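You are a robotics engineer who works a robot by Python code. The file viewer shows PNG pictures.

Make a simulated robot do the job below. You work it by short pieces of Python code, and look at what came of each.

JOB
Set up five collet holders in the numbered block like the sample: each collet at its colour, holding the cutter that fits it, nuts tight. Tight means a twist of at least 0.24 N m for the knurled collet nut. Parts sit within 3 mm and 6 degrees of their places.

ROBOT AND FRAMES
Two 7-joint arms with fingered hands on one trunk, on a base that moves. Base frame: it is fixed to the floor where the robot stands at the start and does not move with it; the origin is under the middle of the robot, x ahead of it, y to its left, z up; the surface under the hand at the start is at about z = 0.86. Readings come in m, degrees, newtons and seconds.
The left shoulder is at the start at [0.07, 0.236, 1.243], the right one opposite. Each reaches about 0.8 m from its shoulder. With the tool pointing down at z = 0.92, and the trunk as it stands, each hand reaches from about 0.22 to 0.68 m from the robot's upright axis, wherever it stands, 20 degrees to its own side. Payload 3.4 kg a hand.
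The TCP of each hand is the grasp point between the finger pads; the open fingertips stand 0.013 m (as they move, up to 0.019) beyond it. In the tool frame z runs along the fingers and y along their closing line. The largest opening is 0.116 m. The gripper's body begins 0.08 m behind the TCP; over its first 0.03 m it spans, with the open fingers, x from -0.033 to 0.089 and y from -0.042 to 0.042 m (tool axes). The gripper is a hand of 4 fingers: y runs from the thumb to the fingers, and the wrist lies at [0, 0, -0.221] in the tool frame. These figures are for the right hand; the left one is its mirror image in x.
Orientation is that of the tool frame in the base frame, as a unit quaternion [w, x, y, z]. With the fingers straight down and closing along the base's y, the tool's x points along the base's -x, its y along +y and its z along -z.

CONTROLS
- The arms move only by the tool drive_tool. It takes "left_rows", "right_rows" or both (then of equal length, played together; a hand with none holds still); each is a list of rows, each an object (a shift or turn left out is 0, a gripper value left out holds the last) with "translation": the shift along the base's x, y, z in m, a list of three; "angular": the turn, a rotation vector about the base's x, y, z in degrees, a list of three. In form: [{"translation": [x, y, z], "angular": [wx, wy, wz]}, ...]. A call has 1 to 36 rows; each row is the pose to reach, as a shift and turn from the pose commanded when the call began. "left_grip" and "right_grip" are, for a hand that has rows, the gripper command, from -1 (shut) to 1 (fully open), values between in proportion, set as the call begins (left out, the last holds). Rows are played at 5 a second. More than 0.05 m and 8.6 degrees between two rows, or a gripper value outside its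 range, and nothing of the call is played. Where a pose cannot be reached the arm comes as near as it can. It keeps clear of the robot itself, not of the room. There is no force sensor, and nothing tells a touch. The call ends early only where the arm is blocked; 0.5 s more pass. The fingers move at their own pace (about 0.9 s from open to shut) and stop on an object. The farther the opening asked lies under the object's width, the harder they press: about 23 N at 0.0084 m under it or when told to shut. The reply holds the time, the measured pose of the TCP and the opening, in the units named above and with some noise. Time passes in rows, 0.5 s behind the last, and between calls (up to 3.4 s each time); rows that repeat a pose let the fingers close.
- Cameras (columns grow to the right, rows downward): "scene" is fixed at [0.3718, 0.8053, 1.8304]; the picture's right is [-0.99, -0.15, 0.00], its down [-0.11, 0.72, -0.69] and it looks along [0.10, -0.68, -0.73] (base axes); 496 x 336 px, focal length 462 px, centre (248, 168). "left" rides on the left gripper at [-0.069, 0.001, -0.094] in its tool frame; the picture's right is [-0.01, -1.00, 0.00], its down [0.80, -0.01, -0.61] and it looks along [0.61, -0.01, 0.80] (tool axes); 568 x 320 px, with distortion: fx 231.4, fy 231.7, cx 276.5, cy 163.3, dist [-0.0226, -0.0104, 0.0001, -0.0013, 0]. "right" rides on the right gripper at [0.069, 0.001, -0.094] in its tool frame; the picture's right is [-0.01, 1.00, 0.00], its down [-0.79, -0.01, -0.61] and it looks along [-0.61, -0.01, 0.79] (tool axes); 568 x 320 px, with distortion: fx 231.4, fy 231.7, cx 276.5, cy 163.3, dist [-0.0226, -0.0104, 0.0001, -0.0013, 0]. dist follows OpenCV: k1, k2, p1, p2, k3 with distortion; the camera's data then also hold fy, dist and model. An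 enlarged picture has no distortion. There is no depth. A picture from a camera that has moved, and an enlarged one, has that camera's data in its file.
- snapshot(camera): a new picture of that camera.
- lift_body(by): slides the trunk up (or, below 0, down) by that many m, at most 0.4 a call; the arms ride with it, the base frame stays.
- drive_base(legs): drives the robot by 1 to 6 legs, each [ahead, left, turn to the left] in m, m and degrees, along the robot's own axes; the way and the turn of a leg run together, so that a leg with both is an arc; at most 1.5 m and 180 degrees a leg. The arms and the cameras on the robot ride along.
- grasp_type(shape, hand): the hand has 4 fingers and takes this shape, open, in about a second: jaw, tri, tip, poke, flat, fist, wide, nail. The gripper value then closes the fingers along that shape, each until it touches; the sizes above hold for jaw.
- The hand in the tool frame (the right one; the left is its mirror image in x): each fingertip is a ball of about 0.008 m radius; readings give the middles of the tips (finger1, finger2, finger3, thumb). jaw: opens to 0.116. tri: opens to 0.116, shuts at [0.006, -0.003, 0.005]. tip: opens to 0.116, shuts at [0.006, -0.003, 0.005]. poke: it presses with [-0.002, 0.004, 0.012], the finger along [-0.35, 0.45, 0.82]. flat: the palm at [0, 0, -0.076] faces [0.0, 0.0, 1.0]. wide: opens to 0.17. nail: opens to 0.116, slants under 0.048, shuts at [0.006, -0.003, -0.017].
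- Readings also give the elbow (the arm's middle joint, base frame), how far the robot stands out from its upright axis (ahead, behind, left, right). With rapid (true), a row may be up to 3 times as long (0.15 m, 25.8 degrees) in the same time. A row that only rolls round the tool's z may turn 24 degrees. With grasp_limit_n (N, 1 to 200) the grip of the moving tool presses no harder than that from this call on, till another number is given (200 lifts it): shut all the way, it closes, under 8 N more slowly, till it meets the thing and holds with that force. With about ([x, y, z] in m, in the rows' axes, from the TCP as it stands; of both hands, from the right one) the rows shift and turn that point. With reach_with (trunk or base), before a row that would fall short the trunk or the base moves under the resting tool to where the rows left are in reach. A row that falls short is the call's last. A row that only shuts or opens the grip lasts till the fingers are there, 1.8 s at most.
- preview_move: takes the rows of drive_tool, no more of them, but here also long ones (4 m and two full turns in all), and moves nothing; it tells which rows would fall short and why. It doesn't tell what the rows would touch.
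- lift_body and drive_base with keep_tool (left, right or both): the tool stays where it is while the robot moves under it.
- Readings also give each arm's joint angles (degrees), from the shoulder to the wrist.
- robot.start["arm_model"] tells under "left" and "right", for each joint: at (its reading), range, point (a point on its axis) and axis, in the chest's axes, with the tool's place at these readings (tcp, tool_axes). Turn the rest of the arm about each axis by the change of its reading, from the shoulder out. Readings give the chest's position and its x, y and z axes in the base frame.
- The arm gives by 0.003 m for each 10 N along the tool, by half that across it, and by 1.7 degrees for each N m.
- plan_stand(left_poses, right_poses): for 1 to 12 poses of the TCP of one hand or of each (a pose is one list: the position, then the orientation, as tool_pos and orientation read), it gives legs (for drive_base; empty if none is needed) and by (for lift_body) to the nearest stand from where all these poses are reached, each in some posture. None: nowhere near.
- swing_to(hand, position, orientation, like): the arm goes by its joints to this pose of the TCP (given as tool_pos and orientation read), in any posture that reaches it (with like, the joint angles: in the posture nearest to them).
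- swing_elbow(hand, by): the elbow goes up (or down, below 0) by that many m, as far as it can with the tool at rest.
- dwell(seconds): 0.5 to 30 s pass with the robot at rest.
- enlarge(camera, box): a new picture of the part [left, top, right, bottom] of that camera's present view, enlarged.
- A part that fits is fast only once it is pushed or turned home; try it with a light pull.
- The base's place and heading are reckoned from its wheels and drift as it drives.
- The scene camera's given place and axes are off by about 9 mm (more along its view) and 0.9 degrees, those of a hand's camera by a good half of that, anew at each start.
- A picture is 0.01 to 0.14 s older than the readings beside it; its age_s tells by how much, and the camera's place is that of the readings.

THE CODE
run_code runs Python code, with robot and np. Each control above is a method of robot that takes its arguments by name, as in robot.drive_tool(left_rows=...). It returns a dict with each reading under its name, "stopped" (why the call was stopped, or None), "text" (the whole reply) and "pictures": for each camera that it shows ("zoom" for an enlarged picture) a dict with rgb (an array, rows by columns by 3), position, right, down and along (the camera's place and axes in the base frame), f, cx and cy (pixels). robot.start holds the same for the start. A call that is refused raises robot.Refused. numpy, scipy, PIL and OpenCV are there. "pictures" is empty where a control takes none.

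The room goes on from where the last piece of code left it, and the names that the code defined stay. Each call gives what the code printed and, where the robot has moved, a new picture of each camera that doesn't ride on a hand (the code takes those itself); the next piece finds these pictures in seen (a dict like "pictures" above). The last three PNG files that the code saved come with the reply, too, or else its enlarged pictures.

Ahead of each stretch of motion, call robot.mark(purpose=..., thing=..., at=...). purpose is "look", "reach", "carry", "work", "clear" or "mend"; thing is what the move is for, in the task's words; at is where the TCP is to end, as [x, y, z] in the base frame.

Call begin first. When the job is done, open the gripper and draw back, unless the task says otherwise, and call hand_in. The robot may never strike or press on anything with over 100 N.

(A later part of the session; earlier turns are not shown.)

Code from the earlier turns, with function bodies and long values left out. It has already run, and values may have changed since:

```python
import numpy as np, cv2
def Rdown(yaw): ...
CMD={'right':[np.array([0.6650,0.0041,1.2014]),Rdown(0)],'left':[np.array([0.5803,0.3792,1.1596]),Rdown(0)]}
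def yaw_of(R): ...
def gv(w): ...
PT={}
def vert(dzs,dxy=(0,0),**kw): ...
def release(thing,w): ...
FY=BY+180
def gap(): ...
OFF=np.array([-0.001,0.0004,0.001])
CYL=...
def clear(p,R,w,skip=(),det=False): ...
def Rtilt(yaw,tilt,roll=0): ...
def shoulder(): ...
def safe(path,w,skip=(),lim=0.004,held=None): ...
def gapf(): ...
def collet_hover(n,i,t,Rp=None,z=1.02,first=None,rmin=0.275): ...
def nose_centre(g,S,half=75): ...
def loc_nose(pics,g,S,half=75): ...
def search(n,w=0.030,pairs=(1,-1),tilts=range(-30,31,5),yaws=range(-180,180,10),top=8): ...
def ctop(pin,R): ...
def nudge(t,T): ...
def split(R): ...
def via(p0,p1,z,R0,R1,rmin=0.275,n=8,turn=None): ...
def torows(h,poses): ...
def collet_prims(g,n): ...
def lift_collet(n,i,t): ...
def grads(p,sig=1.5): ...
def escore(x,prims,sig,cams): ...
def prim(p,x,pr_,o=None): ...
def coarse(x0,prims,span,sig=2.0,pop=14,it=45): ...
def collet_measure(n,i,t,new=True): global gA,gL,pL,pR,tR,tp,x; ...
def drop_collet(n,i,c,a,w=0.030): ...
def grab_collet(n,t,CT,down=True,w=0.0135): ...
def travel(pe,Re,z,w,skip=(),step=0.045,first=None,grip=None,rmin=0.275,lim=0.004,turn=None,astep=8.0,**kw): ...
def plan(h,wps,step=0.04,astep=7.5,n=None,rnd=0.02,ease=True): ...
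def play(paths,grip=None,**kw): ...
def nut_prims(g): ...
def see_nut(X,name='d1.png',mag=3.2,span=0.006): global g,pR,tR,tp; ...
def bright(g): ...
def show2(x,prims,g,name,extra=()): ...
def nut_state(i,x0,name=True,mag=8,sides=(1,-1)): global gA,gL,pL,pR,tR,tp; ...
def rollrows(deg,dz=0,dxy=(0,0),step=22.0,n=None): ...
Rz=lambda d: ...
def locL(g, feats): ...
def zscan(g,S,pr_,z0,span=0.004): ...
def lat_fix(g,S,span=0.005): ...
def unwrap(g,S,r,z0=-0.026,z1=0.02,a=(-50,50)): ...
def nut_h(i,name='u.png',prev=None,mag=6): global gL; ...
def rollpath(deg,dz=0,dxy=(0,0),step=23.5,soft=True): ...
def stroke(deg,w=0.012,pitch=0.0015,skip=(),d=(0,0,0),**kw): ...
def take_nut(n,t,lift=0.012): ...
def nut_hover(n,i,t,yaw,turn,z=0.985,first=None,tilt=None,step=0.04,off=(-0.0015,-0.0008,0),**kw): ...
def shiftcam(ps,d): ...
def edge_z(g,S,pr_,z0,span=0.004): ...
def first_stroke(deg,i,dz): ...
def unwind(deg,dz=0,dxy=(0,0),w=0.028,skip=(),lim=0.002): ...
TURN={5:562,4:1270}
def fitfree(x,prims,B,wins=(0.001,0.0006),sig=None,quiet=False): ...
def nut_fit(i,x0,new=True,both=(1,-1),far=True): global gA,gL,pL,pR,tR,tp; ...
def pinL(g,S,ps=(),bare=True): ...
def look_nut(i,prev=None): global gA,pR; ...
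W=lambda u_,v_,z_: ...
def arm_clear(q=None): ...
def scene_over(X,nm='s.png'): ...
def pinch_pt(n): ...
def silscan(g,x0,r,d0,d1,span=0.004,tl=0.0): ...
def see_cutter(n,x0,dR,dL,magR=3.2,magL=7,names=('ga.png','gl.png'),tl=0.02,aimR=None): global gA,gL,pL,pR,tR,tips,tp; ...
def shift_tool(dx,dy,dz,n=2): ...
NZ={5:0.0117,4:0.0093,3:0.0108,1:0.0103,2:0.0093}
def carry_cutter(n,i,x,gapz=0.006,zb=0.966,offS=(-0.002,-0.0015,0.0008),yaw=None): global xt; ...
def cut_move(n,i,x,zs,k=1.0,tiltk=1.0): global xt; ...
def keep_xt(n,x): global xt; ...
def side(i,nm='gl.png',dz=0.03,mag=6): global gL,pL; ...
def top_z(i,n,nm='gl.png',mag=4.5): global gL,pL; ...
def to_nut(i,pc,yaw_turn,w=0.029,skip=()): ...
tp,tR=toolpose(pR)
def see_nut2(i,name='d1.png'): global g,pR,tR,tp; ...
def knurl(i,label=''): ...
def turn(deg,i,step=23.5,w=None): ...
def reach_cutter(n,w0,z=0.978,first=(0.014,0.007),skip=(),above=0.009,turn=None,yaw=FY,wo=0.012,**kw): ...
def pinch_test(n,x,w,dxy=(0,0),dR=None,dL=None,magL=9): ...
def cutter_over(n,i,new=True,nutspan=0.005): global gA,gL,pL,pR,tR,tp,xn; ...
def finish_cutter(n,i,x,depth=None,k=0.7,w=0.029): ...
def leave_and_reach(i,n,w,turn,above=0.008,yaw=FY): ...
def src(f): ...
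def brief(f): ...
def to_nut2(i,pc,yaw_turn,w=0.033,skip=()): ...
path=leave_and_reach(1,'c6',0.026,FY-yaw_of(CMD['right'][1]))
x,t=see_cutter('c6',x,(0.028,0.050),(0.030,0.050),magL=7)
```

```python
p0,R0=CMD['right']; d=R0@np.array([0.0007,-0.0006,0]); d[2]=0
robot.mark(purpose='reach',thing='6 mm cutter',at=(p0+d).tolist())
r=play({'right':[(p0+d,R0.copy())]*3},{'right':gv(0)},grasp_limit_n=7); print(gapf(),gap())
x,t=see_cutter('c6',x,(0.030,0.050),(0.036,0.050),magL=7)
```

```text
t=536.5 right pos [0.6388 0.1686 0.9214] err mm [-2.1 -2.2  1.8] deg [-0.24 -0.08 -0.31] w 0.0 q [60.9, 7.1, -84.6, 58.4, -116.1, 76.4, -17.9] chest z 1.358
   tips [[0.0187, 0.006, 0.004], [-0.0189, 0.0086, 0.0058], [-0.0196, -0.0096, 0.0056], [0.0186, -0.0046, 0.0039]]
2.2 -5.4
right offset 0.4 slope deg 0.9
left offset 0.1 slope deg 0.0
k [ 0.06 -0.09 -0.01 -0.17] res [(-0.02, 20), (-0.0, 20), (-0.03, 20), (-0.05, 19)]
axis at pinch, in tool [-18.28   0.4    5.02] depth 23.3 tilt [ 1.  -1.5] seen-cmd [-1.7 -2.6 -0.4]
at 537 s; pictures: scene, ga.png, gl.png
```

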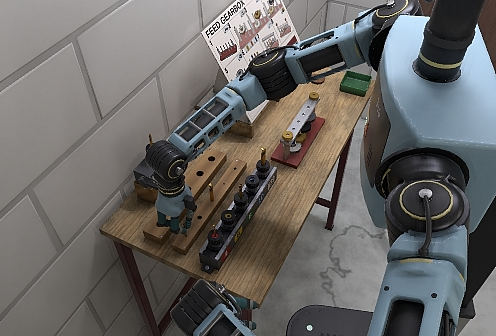

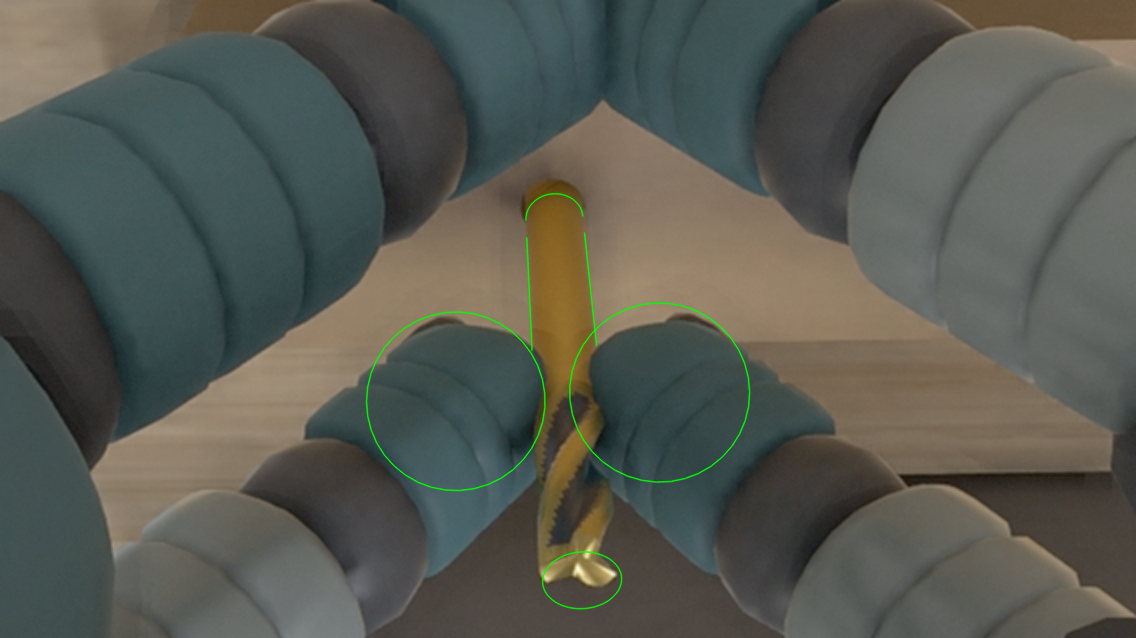

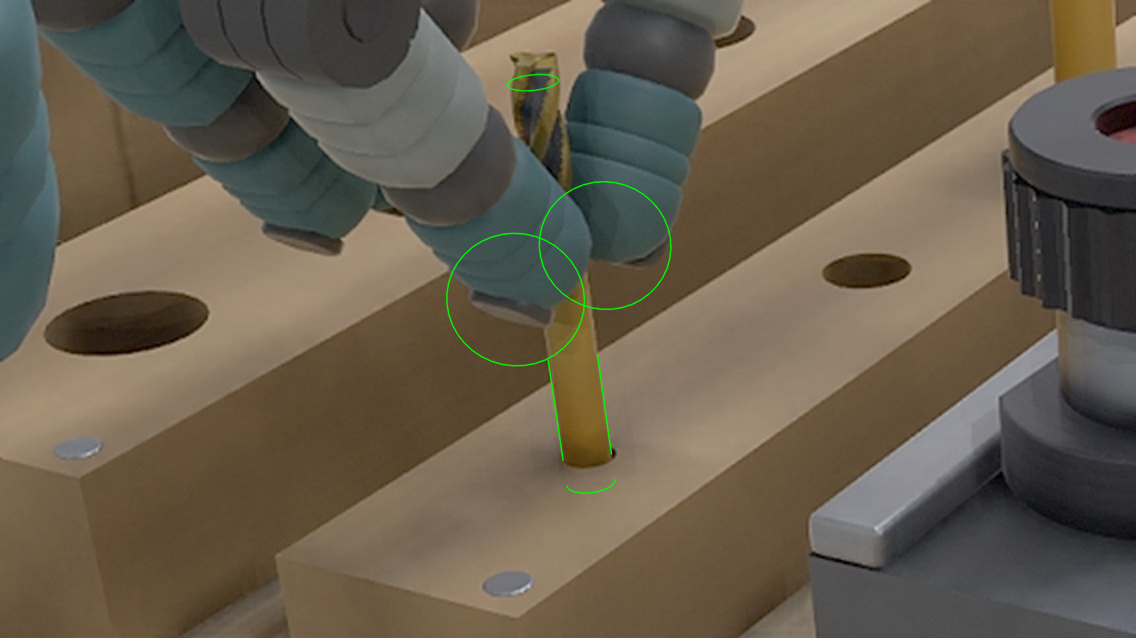

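```python
robot.mark(purpose='carry',thing='6 mm cutter',at=(CMD['right'][0]+[0,0,0.012]).tolist())
r=vert([0.004,0.012],dxy=(-0.0003,0.0005)); print(gapf(),gap())
x,t=see_cutter('c6',x+np.r_[0,0,0.012,0,0],(0.033,0.058),(0.038,0.060),tl=0.04,magL=7)
print(x,t)
```

```text
t=537.4 right pos [0.6376 0.169  0.9331] err mm [-3.  -2.3  1.5] deg [-0.13 -0.09 -0.31] w 0.0 q [60.7, 7.9, -82.4, 60.9, -117.4, 78.8, -17.3] chest z 1.3577
   tips [[0.0187, 0.006, 0.004], [-0.0189, 0.0086, 0.0058], [-0.0196, -0.0096, 0.0056], [0.0186, -0.0046, 0.0039]]
2.2 -5.4
right offset -0.2 slope deg -0.9
left offset 0.1 slope deg 0.6
k [-0.49 -0.13 -0.43 -0.15] res [(-0.13, 20), (-0.1, 20), (-0.0, 20), (0.01, 20)]
axis at pinch, in tool [-16.52   0.32   5.06] depth 22.2 tilt [ 0.9 -0.8] seen-cmd [-3.2 -2.2  0.9]
[ 0.622   0.1738  0.9495  0.0154 -0.0147] [-0.0165  0.0003  0.0051]
at 537 s; pictures: scene, ga.png, gl.png
```

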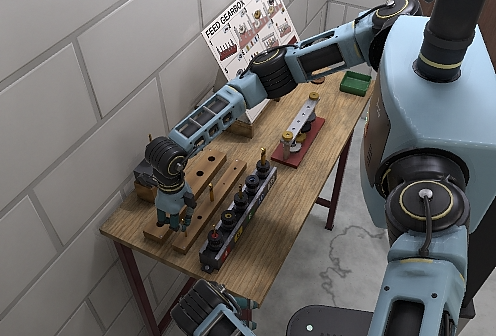

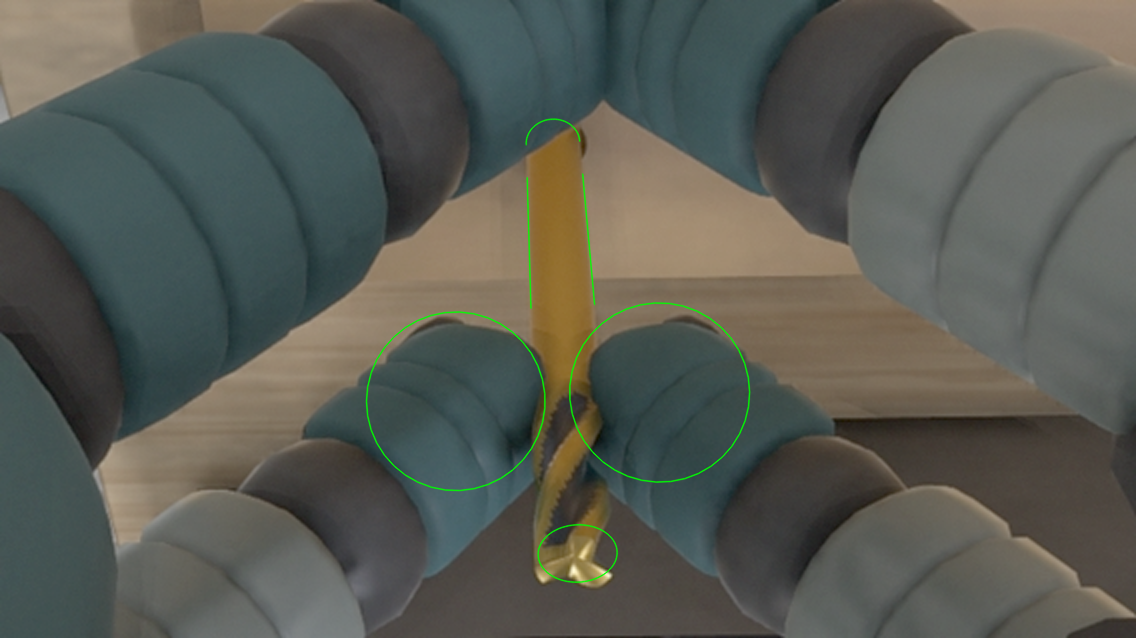

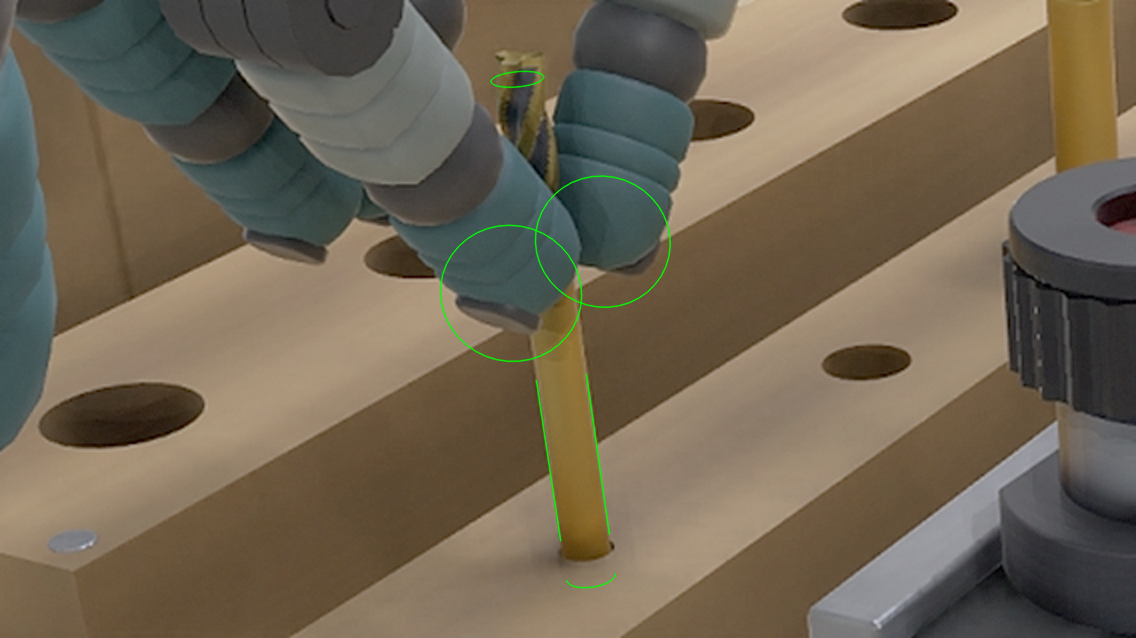

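```python
top=tp+tR@np.array([-0.0175,0.0004,0.005-0.0233])+[0.0003,-0.0003,0]
x=np.r_[top,0.012,-0.012]; print(x)
carry_cutter('c6',2,x,gapz=0.0045,offS=(-0.0012,-0.0016,0.0005))
print(gapf(),gap())
NPR=[('arc',0.0004,0.0169,125,158),('arc',0.0004,0.0169,202,242)]; VISR=0.018
x=cutter_over('c6',2)
```

```text
[ 0.621   0.1741  0.9507  0.012  -0.012 ]
clearance (0.0367, 'k3', array([0.54 , 0.138, 1.006])) rows 12
t=540.2 right pos [0.5393 0.1357 1.0079] err mm [-0.9 -1.8  1.6] deg [-0.24 -0.08 -0.42] w 0.0 q [61.3, 28.1, -81.4, 103.4, -116.0, 90.5, 2.2] chest z 1.3577
   tips [[0.0187, 0.006, 0.004], [-0.0189, 0.0086, 0.0058], [-0.0196, -0.0096, 0.0056], [0.0186, -0.0046, 0.0039]]
2.2 -5.4
k [0.05 0.24] res [(-0.01, 5), (0.01, 8)]
k [0.13 0.12] res [(0.06, 38), (-0.06, 32), (-0.04, 28), (-0.1, 10), (-0.06, 10), (-0.25, 19), (-0.13, 19)]
shifts R [-0.9 -0.3  0. ] L [-2.3 -0.2  1.7]
k [-0.36  0.03 -0.25  0.03] res [(-0.04, 20), (-0.05, 20), (0.01, 20), (0.02, 20)]
bottom-rim [ 2.66 -1.03 12.98] axis at mouth [ 2.55 -1.05] tilt [0.74 0.14] pinch in tool [-15.3   0.    5.2] seen-cmd [-1.  -1.3  0.1]
at 540 s; pictures: scene, ga.png, gl.png
```

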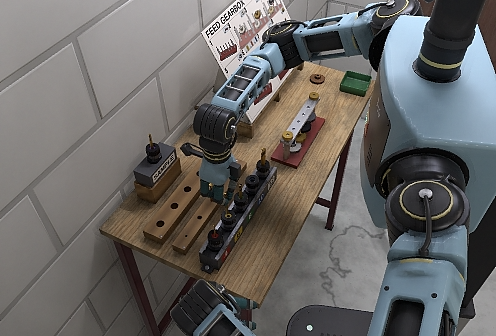

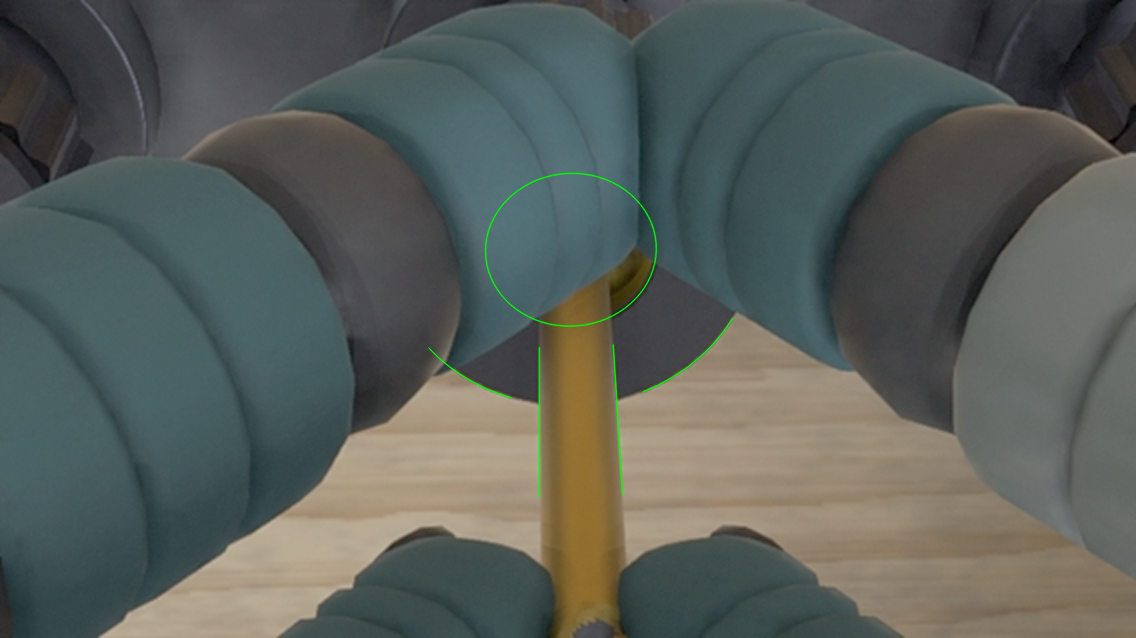

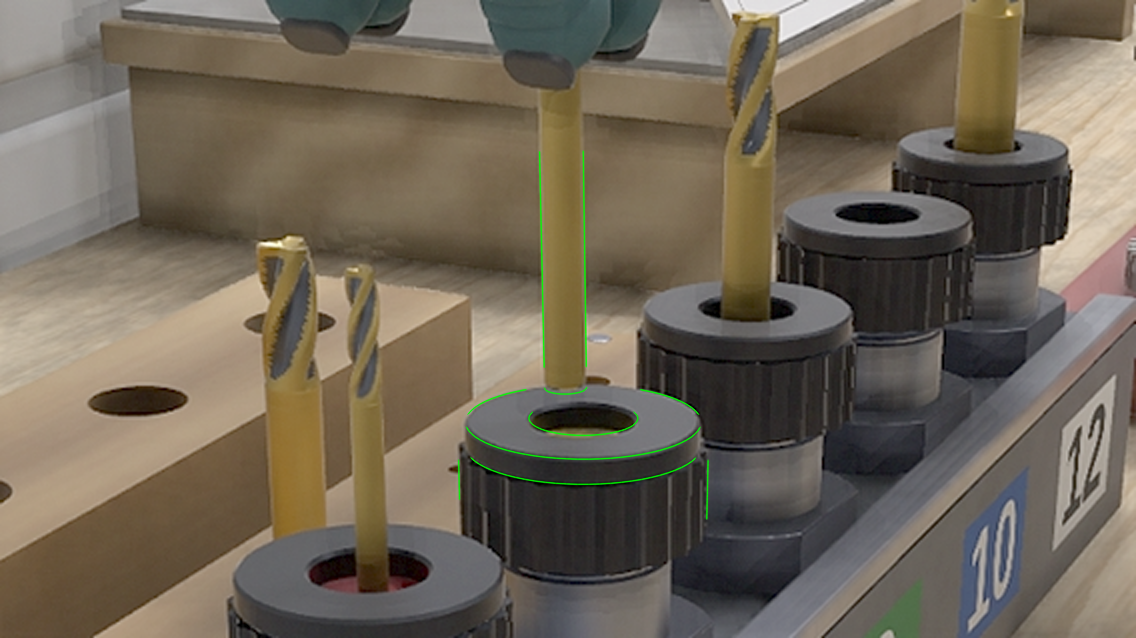

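```python
robot.mark(purpose='carry',thing='6 mm cutter',at=(CMD['right'][0]+[-0.0025,0.001,-0.007]).tolist())
keep_xt('c6',x)
cut_move('c6',2,x,(0.0125,0.009,0.006),k=0.88,tiltk=0.5)
NPR=[('arc',0.0004,0.0169,122,158),('arc',0.0004,0.0169,202,245)]; VISR=0.012
x=cutter_over('c6',2)
```

```text
t=541.2 right pos [0.5371 0.136  0.9995] err mm [-0.4 -2.4  0.1] deg [-0.31  0.3  -0.31] w 0.0 q [60.6, 28.1, -82.0, 103.2, -116.8, 89.7, 2.4] chest z 1.3577
   tips [[0.0187, 0.006, 0.004], [-0.0189, 0.0086, 0.0058], [-0.0196, -0.0096, 0.0056], [0.0186, -0.0046, 0.0039]]
k [ 0.24 -0.23] res [(-0.0, 6), (0.0, 8)]
k [-0.04  0.15] res [(0.19, 38), (-0.11, 31), (-0.03, 27), (-0.09, 10), (-0.17, 10), (-0.09, 19), (-0.28, 16)]
shifts R [ 1.2 -0.2  0. ] L [-2.  -0.2  1.7]
k [ 0.09 -0.13  0.01 -0.11] res [(-0.04, 15), (-0.04, 20), (-0.03, 19), (-0.02, 20)]
bottom-rim [ 0.05 -0.79  5.23] axis at mouth [ 0.03 -0.79] tilt [0.72 0.02] pinch in tool [-15.1   0.1   5.2] seen-cmd [-1.1 -1.9 -0.7]
at 541 s; pictures: scene, ga.png, gl.png
```

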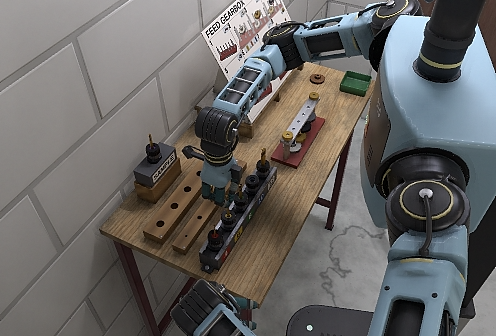

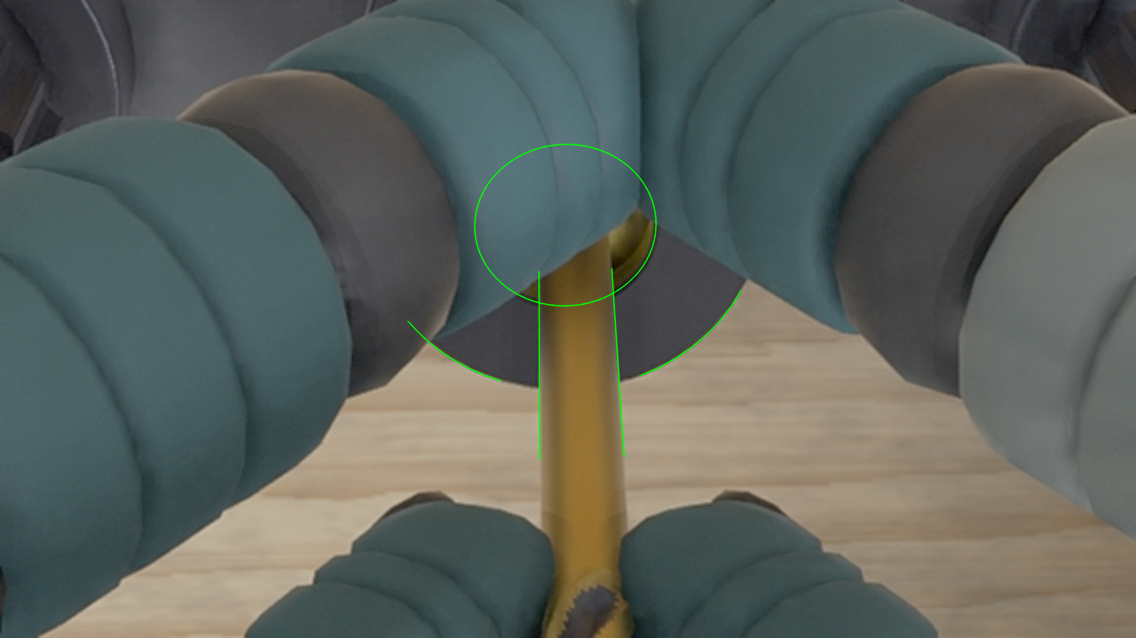

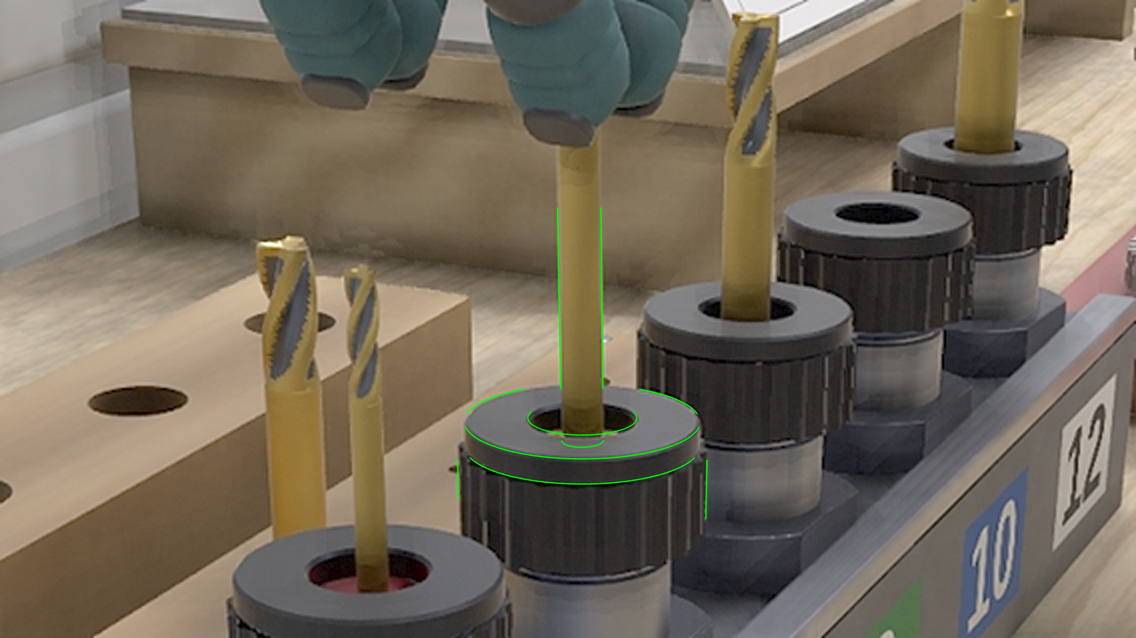

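```python
robot.mark(purpose='carry',thing='6 mm cutter',at=(CMD['right'][0]+[0,0.0007,-0.006]).tolist())
keep_xt('c6',x)
p0,R0=CMD['right']
r=play({'right':[(p0+[0,0.0007,-0.0006],R0),(p0+[0,0.0007,-0.0022],R0),(p0+[0,0.0007,-0.0042],R0),(p0+[0,0.0007,-0.006],R0)]})
VISR=0.010
x=cutter_over('c6',2)
```

```text
t=542.4 right pos [0.5363 0.1368 0.9944] err mm [-1.2 -2.3  1. ] deg [-0.31  0.3  -0.31] w 0.0 q [60.2, 27.7, -82.4, 102.5, -117.3, 89.2, 2.3] chest z 1.3577
   tips [[0.0187, 0.006, 0.004], [-0.0189, 0.0086, 0.0058], [-0.0196, -0.0096, 0.0056], [0.0186, -0.0046, 0.0039]]
k [0.2  0.06] res [(-0.02, 7), (0.01, 8)]
k [-0.11  0.1 ] res [(0.14, 43), (-0.08, 30), (-0.06, 28), (-0.09, 10), (-0.12, 10), (-0.11, 18), (-0.11, 20)]
shifts R [0.2 0.1 0. ] L [-2.1 -0.2  1.7]
k [-0.94  0.21 -0.88  0.15] res [(-0.05, 14), (-0.04, 20), (-0.17, 20), (-0.0, 19)]
bottom-rim [-0.11  0.1  -0.73] axis at mouth [-0.06  0.15] tilt [0.7  0.57] pinch in tool [-14.5   0.2   5.2] seen-cmd [-1.7 -1.  -0.7]
at 542 s; pictures: scene, ga.png, gl.png
```

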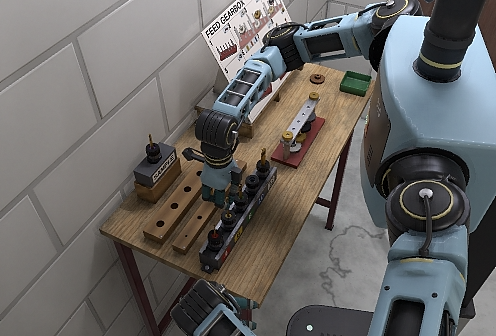

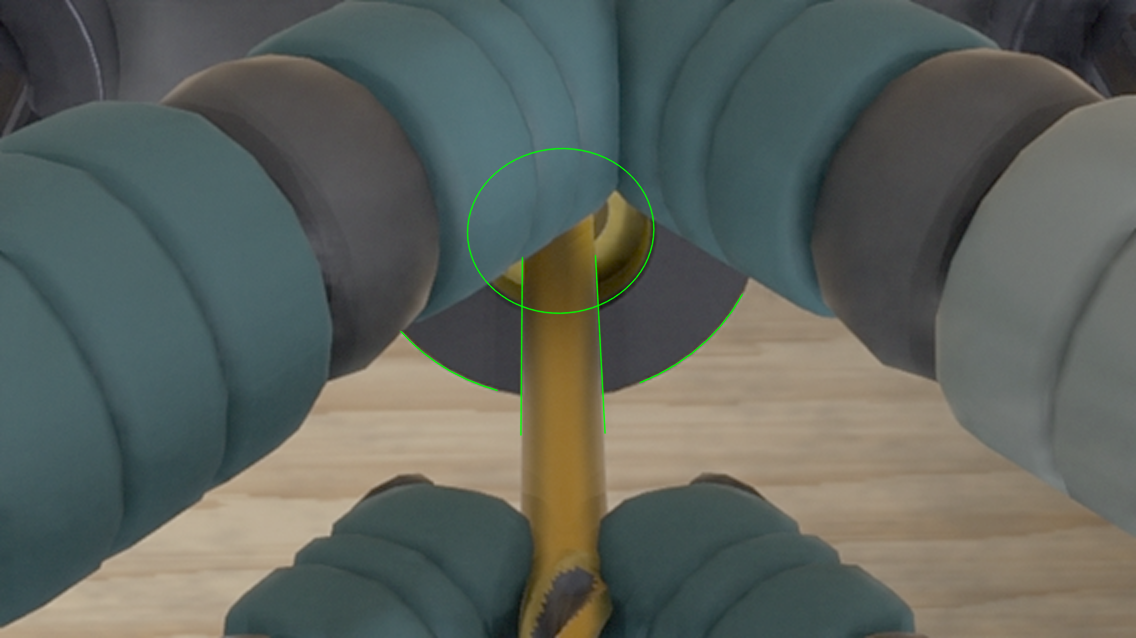

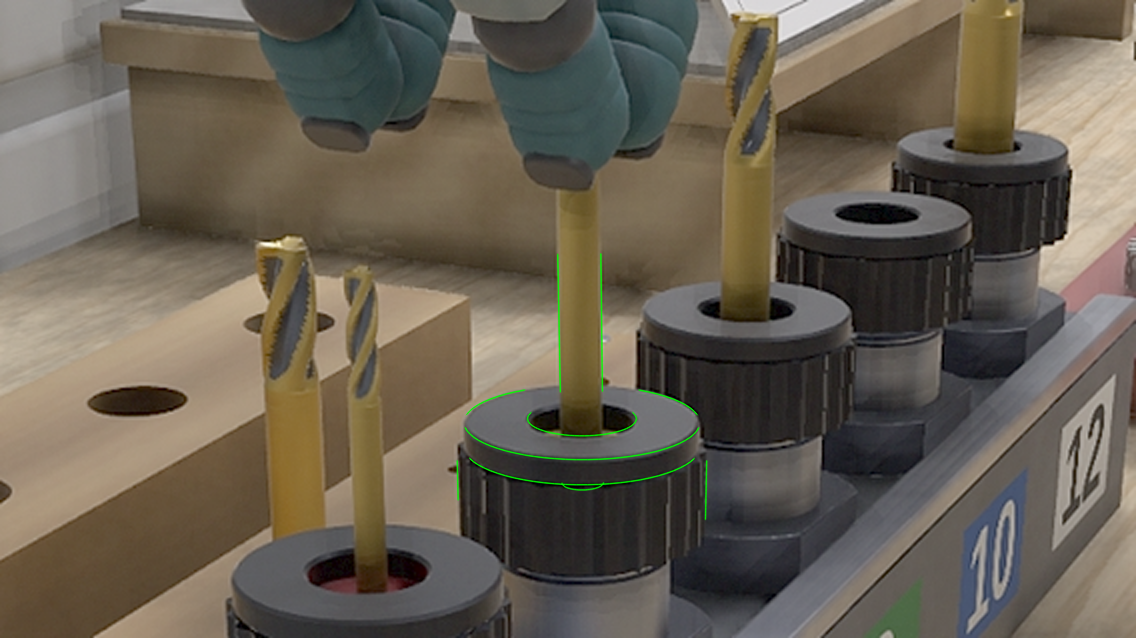

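```python
p0,R0=CMD['right']; print(p0,OFF)
pe=p0+[-0.0004,-0.0004,-0.0212]
for w in (0.004,0.02,0.029): print(w,clear(pe+OFF,R0,w,('table','S2'),True)[:3])
pc=np.array([0.5225,0.1437,0.9445])
for z in (0.972,0.965,0.958,0.951,0.9445):
    print(z,[(yw,clear(np.r_[pc[:2],z]+OFF,Rdown(yw),0.029,('table','S2'),True)[0][1]) for yw in (161,150,140,130,125,118,110,70,35,25,18,10,0)])
print([(yw,clear(pc+OFF,Rdown(yw),0.008,('table','S2'),True)[0]) for yw in (161,150,140,130,125,118,110,70,35,25,18,10,0,-10,-20)])
```

```text
[0.5375 0.1391 0.9934] [-0.0012 -0.0016  0.0005]
0.004 [('k3', 17.8), ('k1', 24.2), ('S3', 34.0)]
0.02 [('k3', 13.4), ('k1', 20.3), ('S3', 27.5)]
0.029 [('k3', 11.4), ('k1', 17.7), ('S3', 24.1)]
0.972 [(161, 17.0), (150, 11.0), (140, 8.3), (130, 8.9), (125, 10.2), (118, 13.2), (110, 17.8), (70, 30.2), (35, 19.0), (25, 13.2), (18, 10.2), (10, 8.5), (0, 8.8)]
0.965 [(161, 14.5), (150, 7.7), (140, 4.4), (130, 5.5), (125, 7.6), (118, 11.7), (110, 14.8), (70, 26.7), (35, 15.2), (25, 11.6), (18, 7.5), (10, 4.6), (0, 5.0)]
0.958 [(161, 11.1), (150, 3.9), (140, 1.1), (130, 3.5), (125, 6.3), (118, 10.3), (110, 11.1), (70, 24.4), (35, 11.5), (25, 10.3), (18, 6.2), (10, 2.2), (0, 1.4)]
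0.951 [(161, 9.4), (150, 1.3), (140, -2.3), (130, 0.8), (125, 4.1), (118, 7.5), (110, 9.0), (70, 23.5), (35, 9.6), (25, 7.5), (18, 4.0), (10, -0.8), (0, -1.8)]
0.9445 [(161, 9.4), (150, 1.1), (140, -2.4), (130, 0.7), (125, 4.0), (118, 5.2), (110, 7.5), (70, 20.1), (35, 8.3), (25, 5.3), (18, 3.9), (10, -0.9), (0, -2.0)]
[(161, ('k3', 12.8)), (150, ('k3', 5.7)), (140, ('k3', 2.2)), (130, ('k3', 3.4)), (125, ('k3', 5.6)), (118, ('k3', 9.9)), (110, ('S1', 11.3)), (70, ('F2', 18.6)), (35, ('S3', 11.6)), (25, ('k3', 9.8)), (18, ('k3', 5.5)), (10, ('k3', 2.5)), (0, ('k3', 2.8)), (-10, ('k3', 7.5)), (-20, ('k3', 12.1))]
at 542 s; pictures: none, as the robot has not moved
```

```python
robot.mark(purpose='carry',thing='6 mm cutter',at=(CMD['right'][0]+[0,0,-0.0215]).tolist())
finish_cutter('c6',2,x,depth=0.0215)
print(CMD['right'][0])
```

```text
shift [-0.3541 -0.4197] down 0.0215
t=543.7 right pos [0.5359 0.1366 0.9742] err mm [-1.3 -2.1  2.3] deg [-0.31  0.3  -0.31] w 0.0 q [58.6, 27.5, -83.8, 100.8, -119.1, 86.8, 1.6] chest z 1.3577
   tips [[0.0187, 0.006, 0.004], [-0.0189, 0.0086, 0.0058], [-0.0196, -0.0096, 0.0056], [0.0186, -0.0046, 0.0039]]
t=544.7 right pos [0.536  0.1365 0.9743] err mm [-1.2 -2.2  2.4] deg [-0.31  0.3  -0.31] w 0.03 q [58.6, 27.5, -83.8, 100.8, -119.1, 86.8, 1.6] chest z 1.3577
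   tips [[0.0188, 0.0217, 0.0037], [-0.0197, 0.0222, 0.0043], [-0.0192, -0.0219, 0.0042], [0.018, -0.0214, 0.0037]]
28.1 27.1
[0.5372 0.1387 0.9719]
at 545 s; pictures: scene, ga.png, gl.png
```

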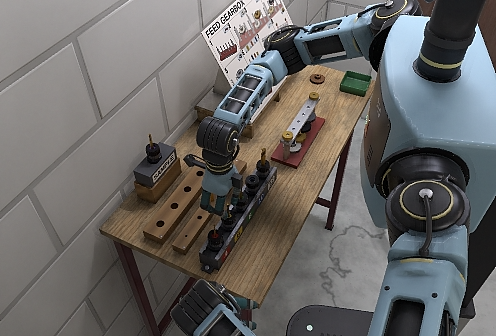

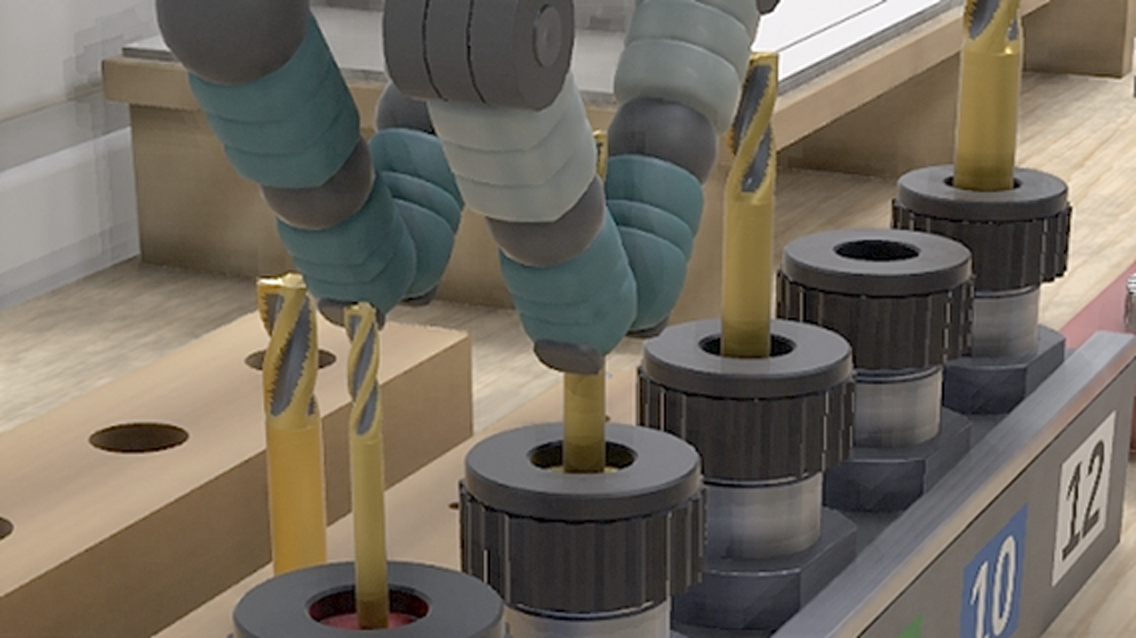

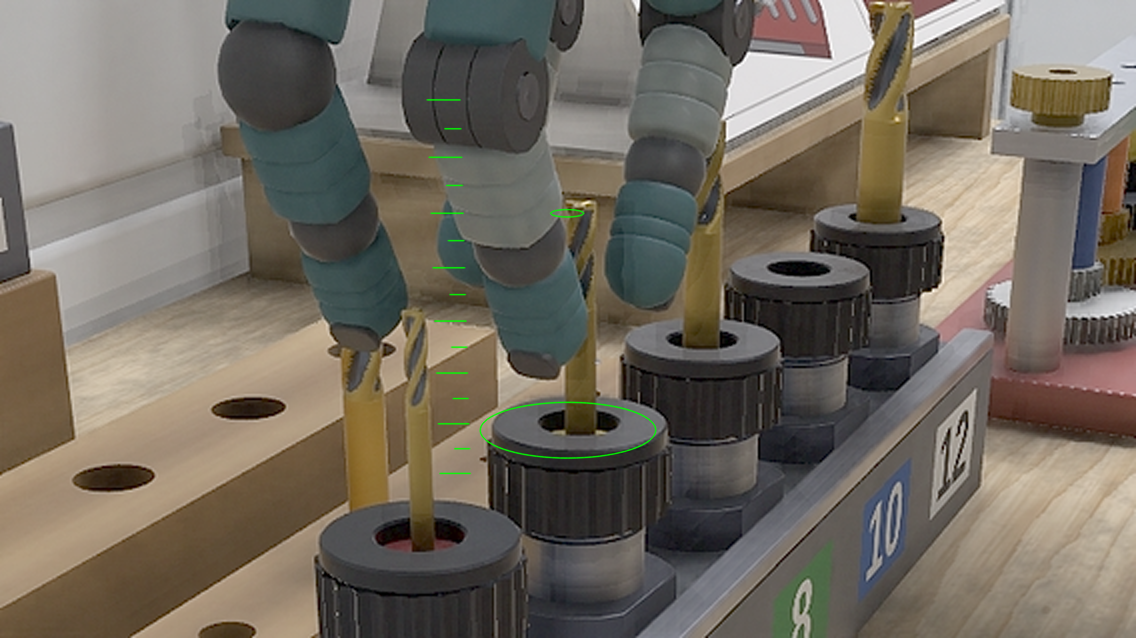

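```python
def to_nut3(i,pc,yaw_end,w=0.029,zhi=None,lim=0.004,go=True):
    p0,R0=CMD['right']; pc=np.array(pc); y0=yaw_of(R0); zh=p0[2]+0.001 if zhi is None else zhi
    n=6; path=[]
    ks=[0.35,0.8,1,1,1,1,1]; 
    zs=[p0[2]+(zh-p0[2])*0.7,zh,zh,zh-0.003,zh-(zh-pc[2])*0.38,pc[2]+(zh-pc[2])*0.22,pc[2]]
    ys=np.minimum(np.array([6,14.4,22.8,31.2,39.4,47.5,55]),abs(yaw_end-y0))*np.sign(yaw_end-y0)
    for k,z,d in zip(ks,zs,ys): path.append((np.r_[p0[:2]+(pc-p0)[:2]*k,z],Rz(d)@R0))
    print([(clear(p+OFF,R,w,('table','S%d'%i),True)[0]) for p,R in path])
    safe(path,w,('table','S%d'%i),lim)
    if not go: return path
    robot.mark(purpose='reach',thing='collet nut',at=pc.tolist())
    return play({'right':path},grasp_limit_n=200)
r=to_nut3(2,(0.522,0.144,0.9448),117)
print(yaw_of(CMD['right'][1]),gapf(),gap())
t=see_nut2(2)
side(2,'gl.png')
```

```text
[('k2', 12.4), ('k3', 11.2), ('k3', 8.9), ('k3', 8.2), ('k3', 9.2), ('S1', 7.5), ('S1', 5.3)]
clearance (0.0053, 'S1', array([0.522, 0.144, 0.945])) rows 7
t=546.7 right pos [0.5224 0.1413 0.9464] err mm [ 0.4 -2.7  1.6] deg [0.15 0.22 0.07] w 0.0302 q [50.7, 25.8, -80.2, 99.7, -126.2, 87.6, 44.4] chest z 1.3577
   tips [[0.0188, 0.0217, 0.0037], [-0.0197, 0.0222, 0.0043], [-0.0187, -0.0235, 0.0042], [0.018, -0.0214, 0.0037]]
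117.0 29.7 27.1
in tool [ 0.51  1.28 -1.91] base corr [-0.56 -0.4 ]
at 547 s; pictures: scene, d1.png, gl.png
```

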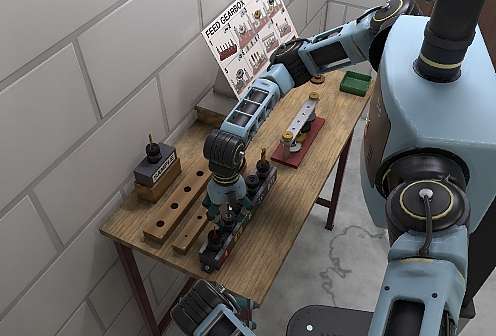

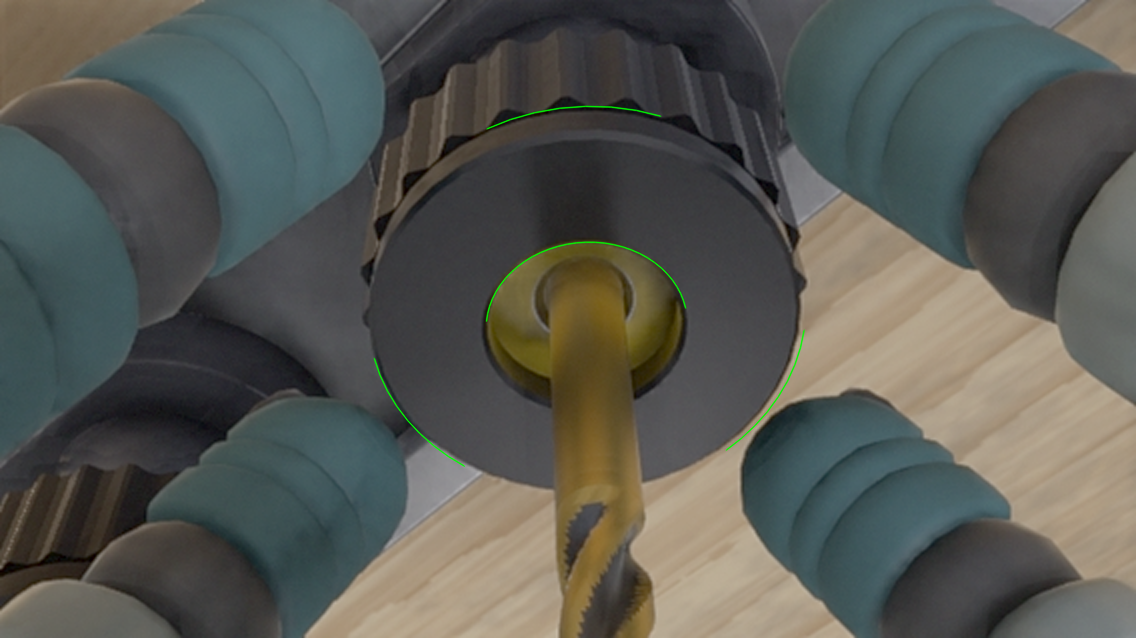

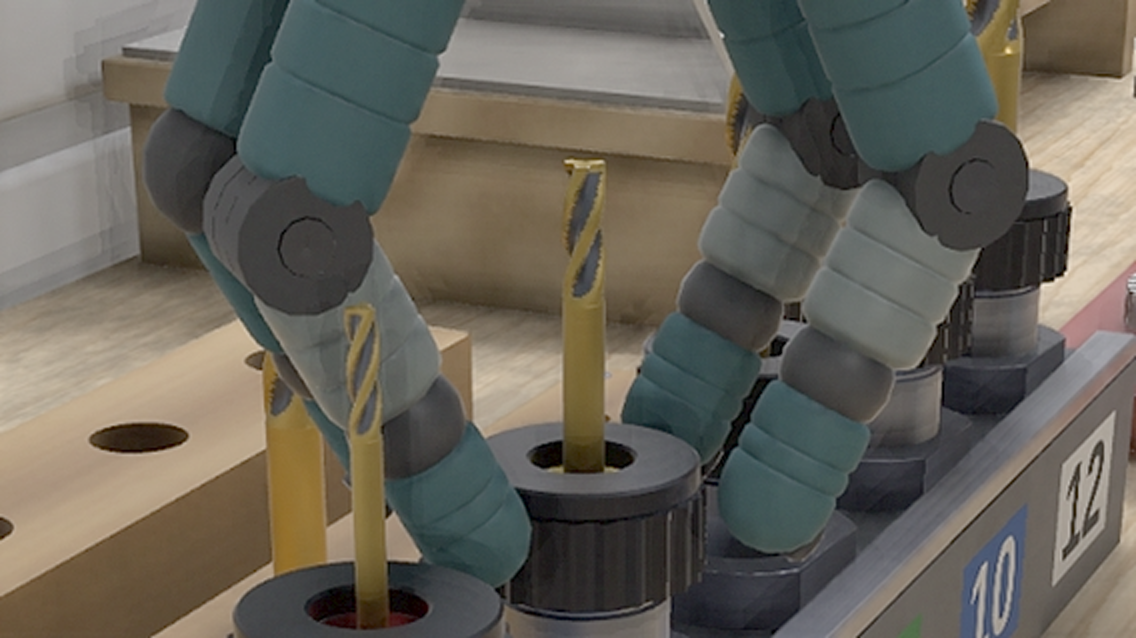

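```python
strips=[]
r=stroke(93,w=0.011,skip=('S2',),d=(-0.0003,-0.0002,-0.0005)); TURN[2]+=93
print(gapf(),gap(),yaw_of(CMD['right'][1]),TURN)
print(knurl(2,str(TURN[2])))
t=see_nut2(2)
```

```text
clearance (0.0086, 'k3', array([0.522, 0.144, 0.944])) rows 7
t=549.3 right pos [0.5213 0.1424 0.9465] err mm [-0.4 -1.4  2.6] deg [-0.31 -0.12 -0.46] w 0.0153 q [35.9, 21.4, -63.7, 99.7, -138.9, 97.5, 129.3] chest z 1.3578
   tips [[0.0189, 0.0093, 0.002], [-0.0192, 0.0109, 0.0019], [-0.0193, -0.0116, 0.0029], [0.0191, -0.011, 0.0024]]
6.5 4.3 24.0 {5: 1557, 4: 1270, 1: 1532, 3: 1537, 2: 1479}
-0.45833910734086303
in tool [ 0.67 -0.05 -2.16] base corr [ 0.02 -0.68]
at 549 s; pictures: scene, k.png, d1.png
```

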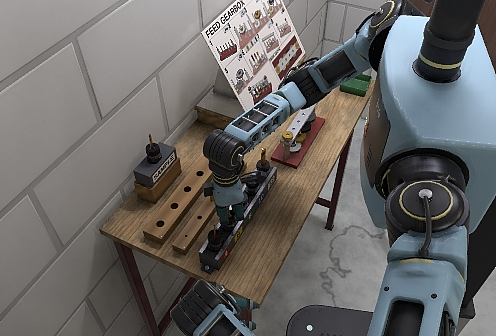

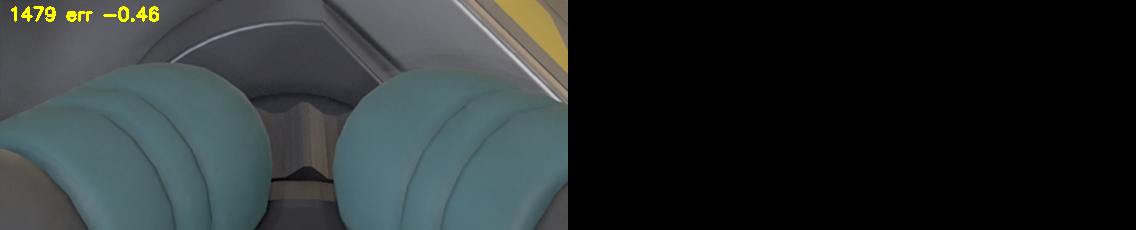

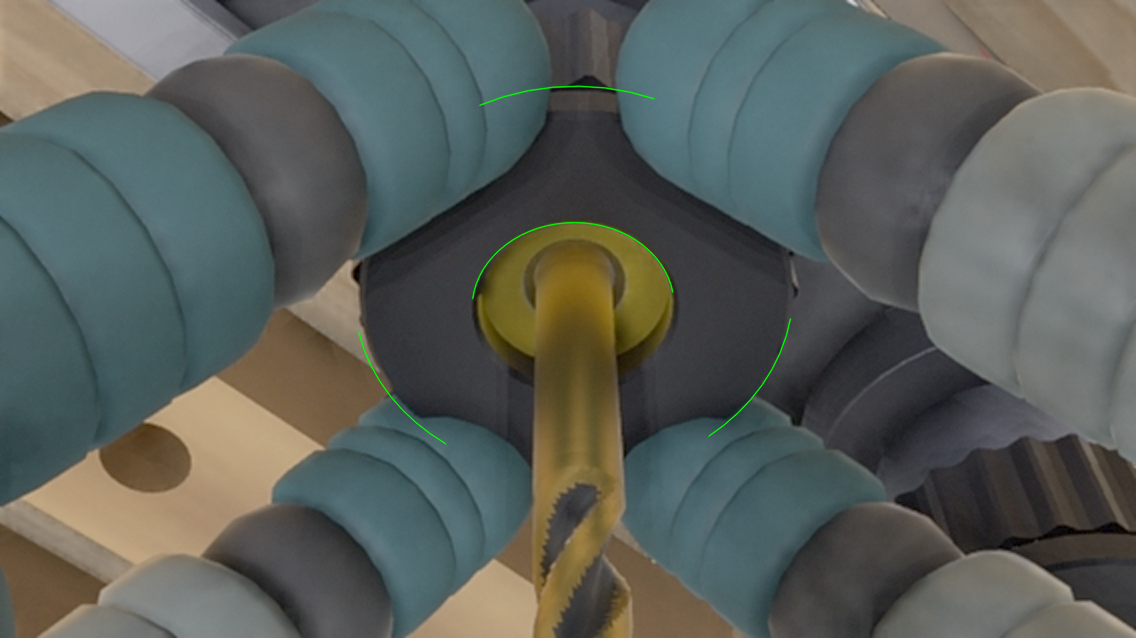

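```python
NZ[2]=0.0085
r=unwind(93,dz=-0.0003,w=0.030,skip=('S2',),lim=0.004)
print(gapf(),gap(),yaw_of(CMD['right'][1]))
t=see_nut2(2); print(knurl(2,'open'))
```

```text
clearance (0.0044, 'S3', array([0.522, 0.144, 0.944])) rows 6
t=551.9 right pos [0.5203 0.1408 0.9463] err mm [-1.4 -3.   2.7] deg [-0.03 -0.08  0.17] w 0.0297 q [50.3, 26.1, -80.3, 100.1, -126.7, 87.4, 44.6] chest z 1.3578
   tips [[0.0179, 0.0234, 0.0038], [-0.0186, 0.0231, 0.0054], [-0.0187, -0.0233, 0.0053], [0.0175, -0.0231, 0.0048]]
30.4 30.5 117.0
in tool [ 0.56  0.21 -1.96] base corr [0.41 0.04]
0.1675754835074442
at 552 s; pictures: scene, d1.png, k.png
```

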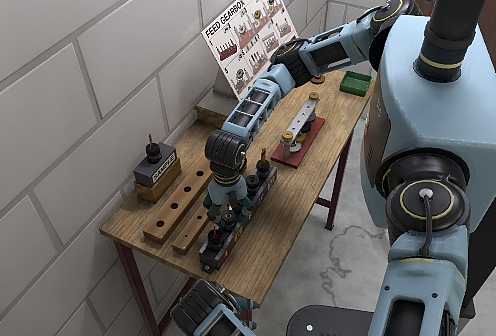

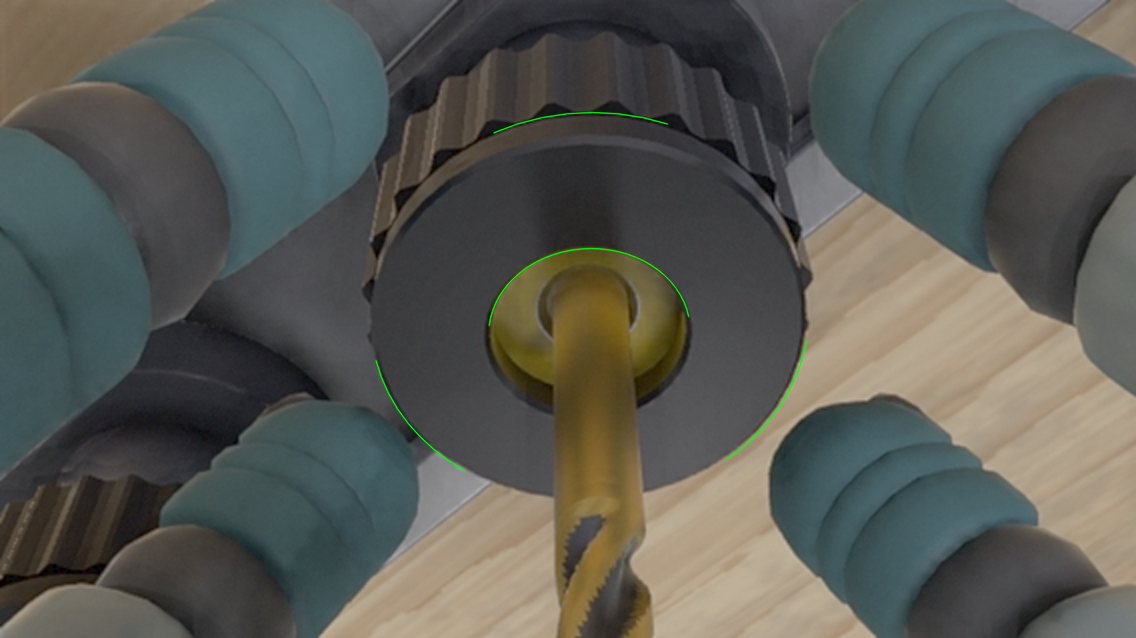

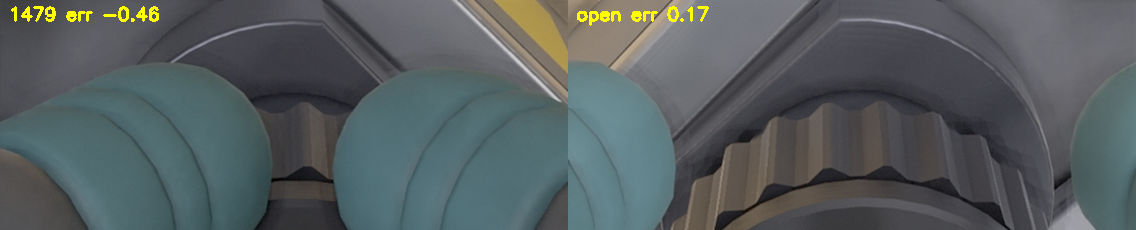

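```python
r=stroke(50,w=0.008,skip=('S2',),d=(0.0002,0,-0.0005)); TURN[2]+=50
print(gapf(),gap(),yaw_of(CMD['right'][1]),TURN)
print(knurl(2,str(TURN[2])))
```

```text
clearance (0.009300000000000001, 'S3', array([0.522, 0.144, 0.943])) rows 6
t=554.3 right pos [0.5198 0.1415 0.9444] err mm [-2.1 -2.3  1.5] deg [-0.1   0.14  0.57] w 0.0173 q [43.4, 24.1, -72.4, 99.5, -132.1, 92.4, 90.2] chest z 1.3578
   tips [[0.0192, 0.0091, 0.0016], [-0.0187, 0.0087, 0.0013], [-0.0187, -0.0096, 0.0024], [0.0196, -0.0087, 0.001]]
2.3 1.8 66.99999999999999 {5: 1557, 4: 1270, 1: 1532, 3: 1537, 2: 1529}
0.5698342701676006
at 554 s; pictures: scene, k.png
```

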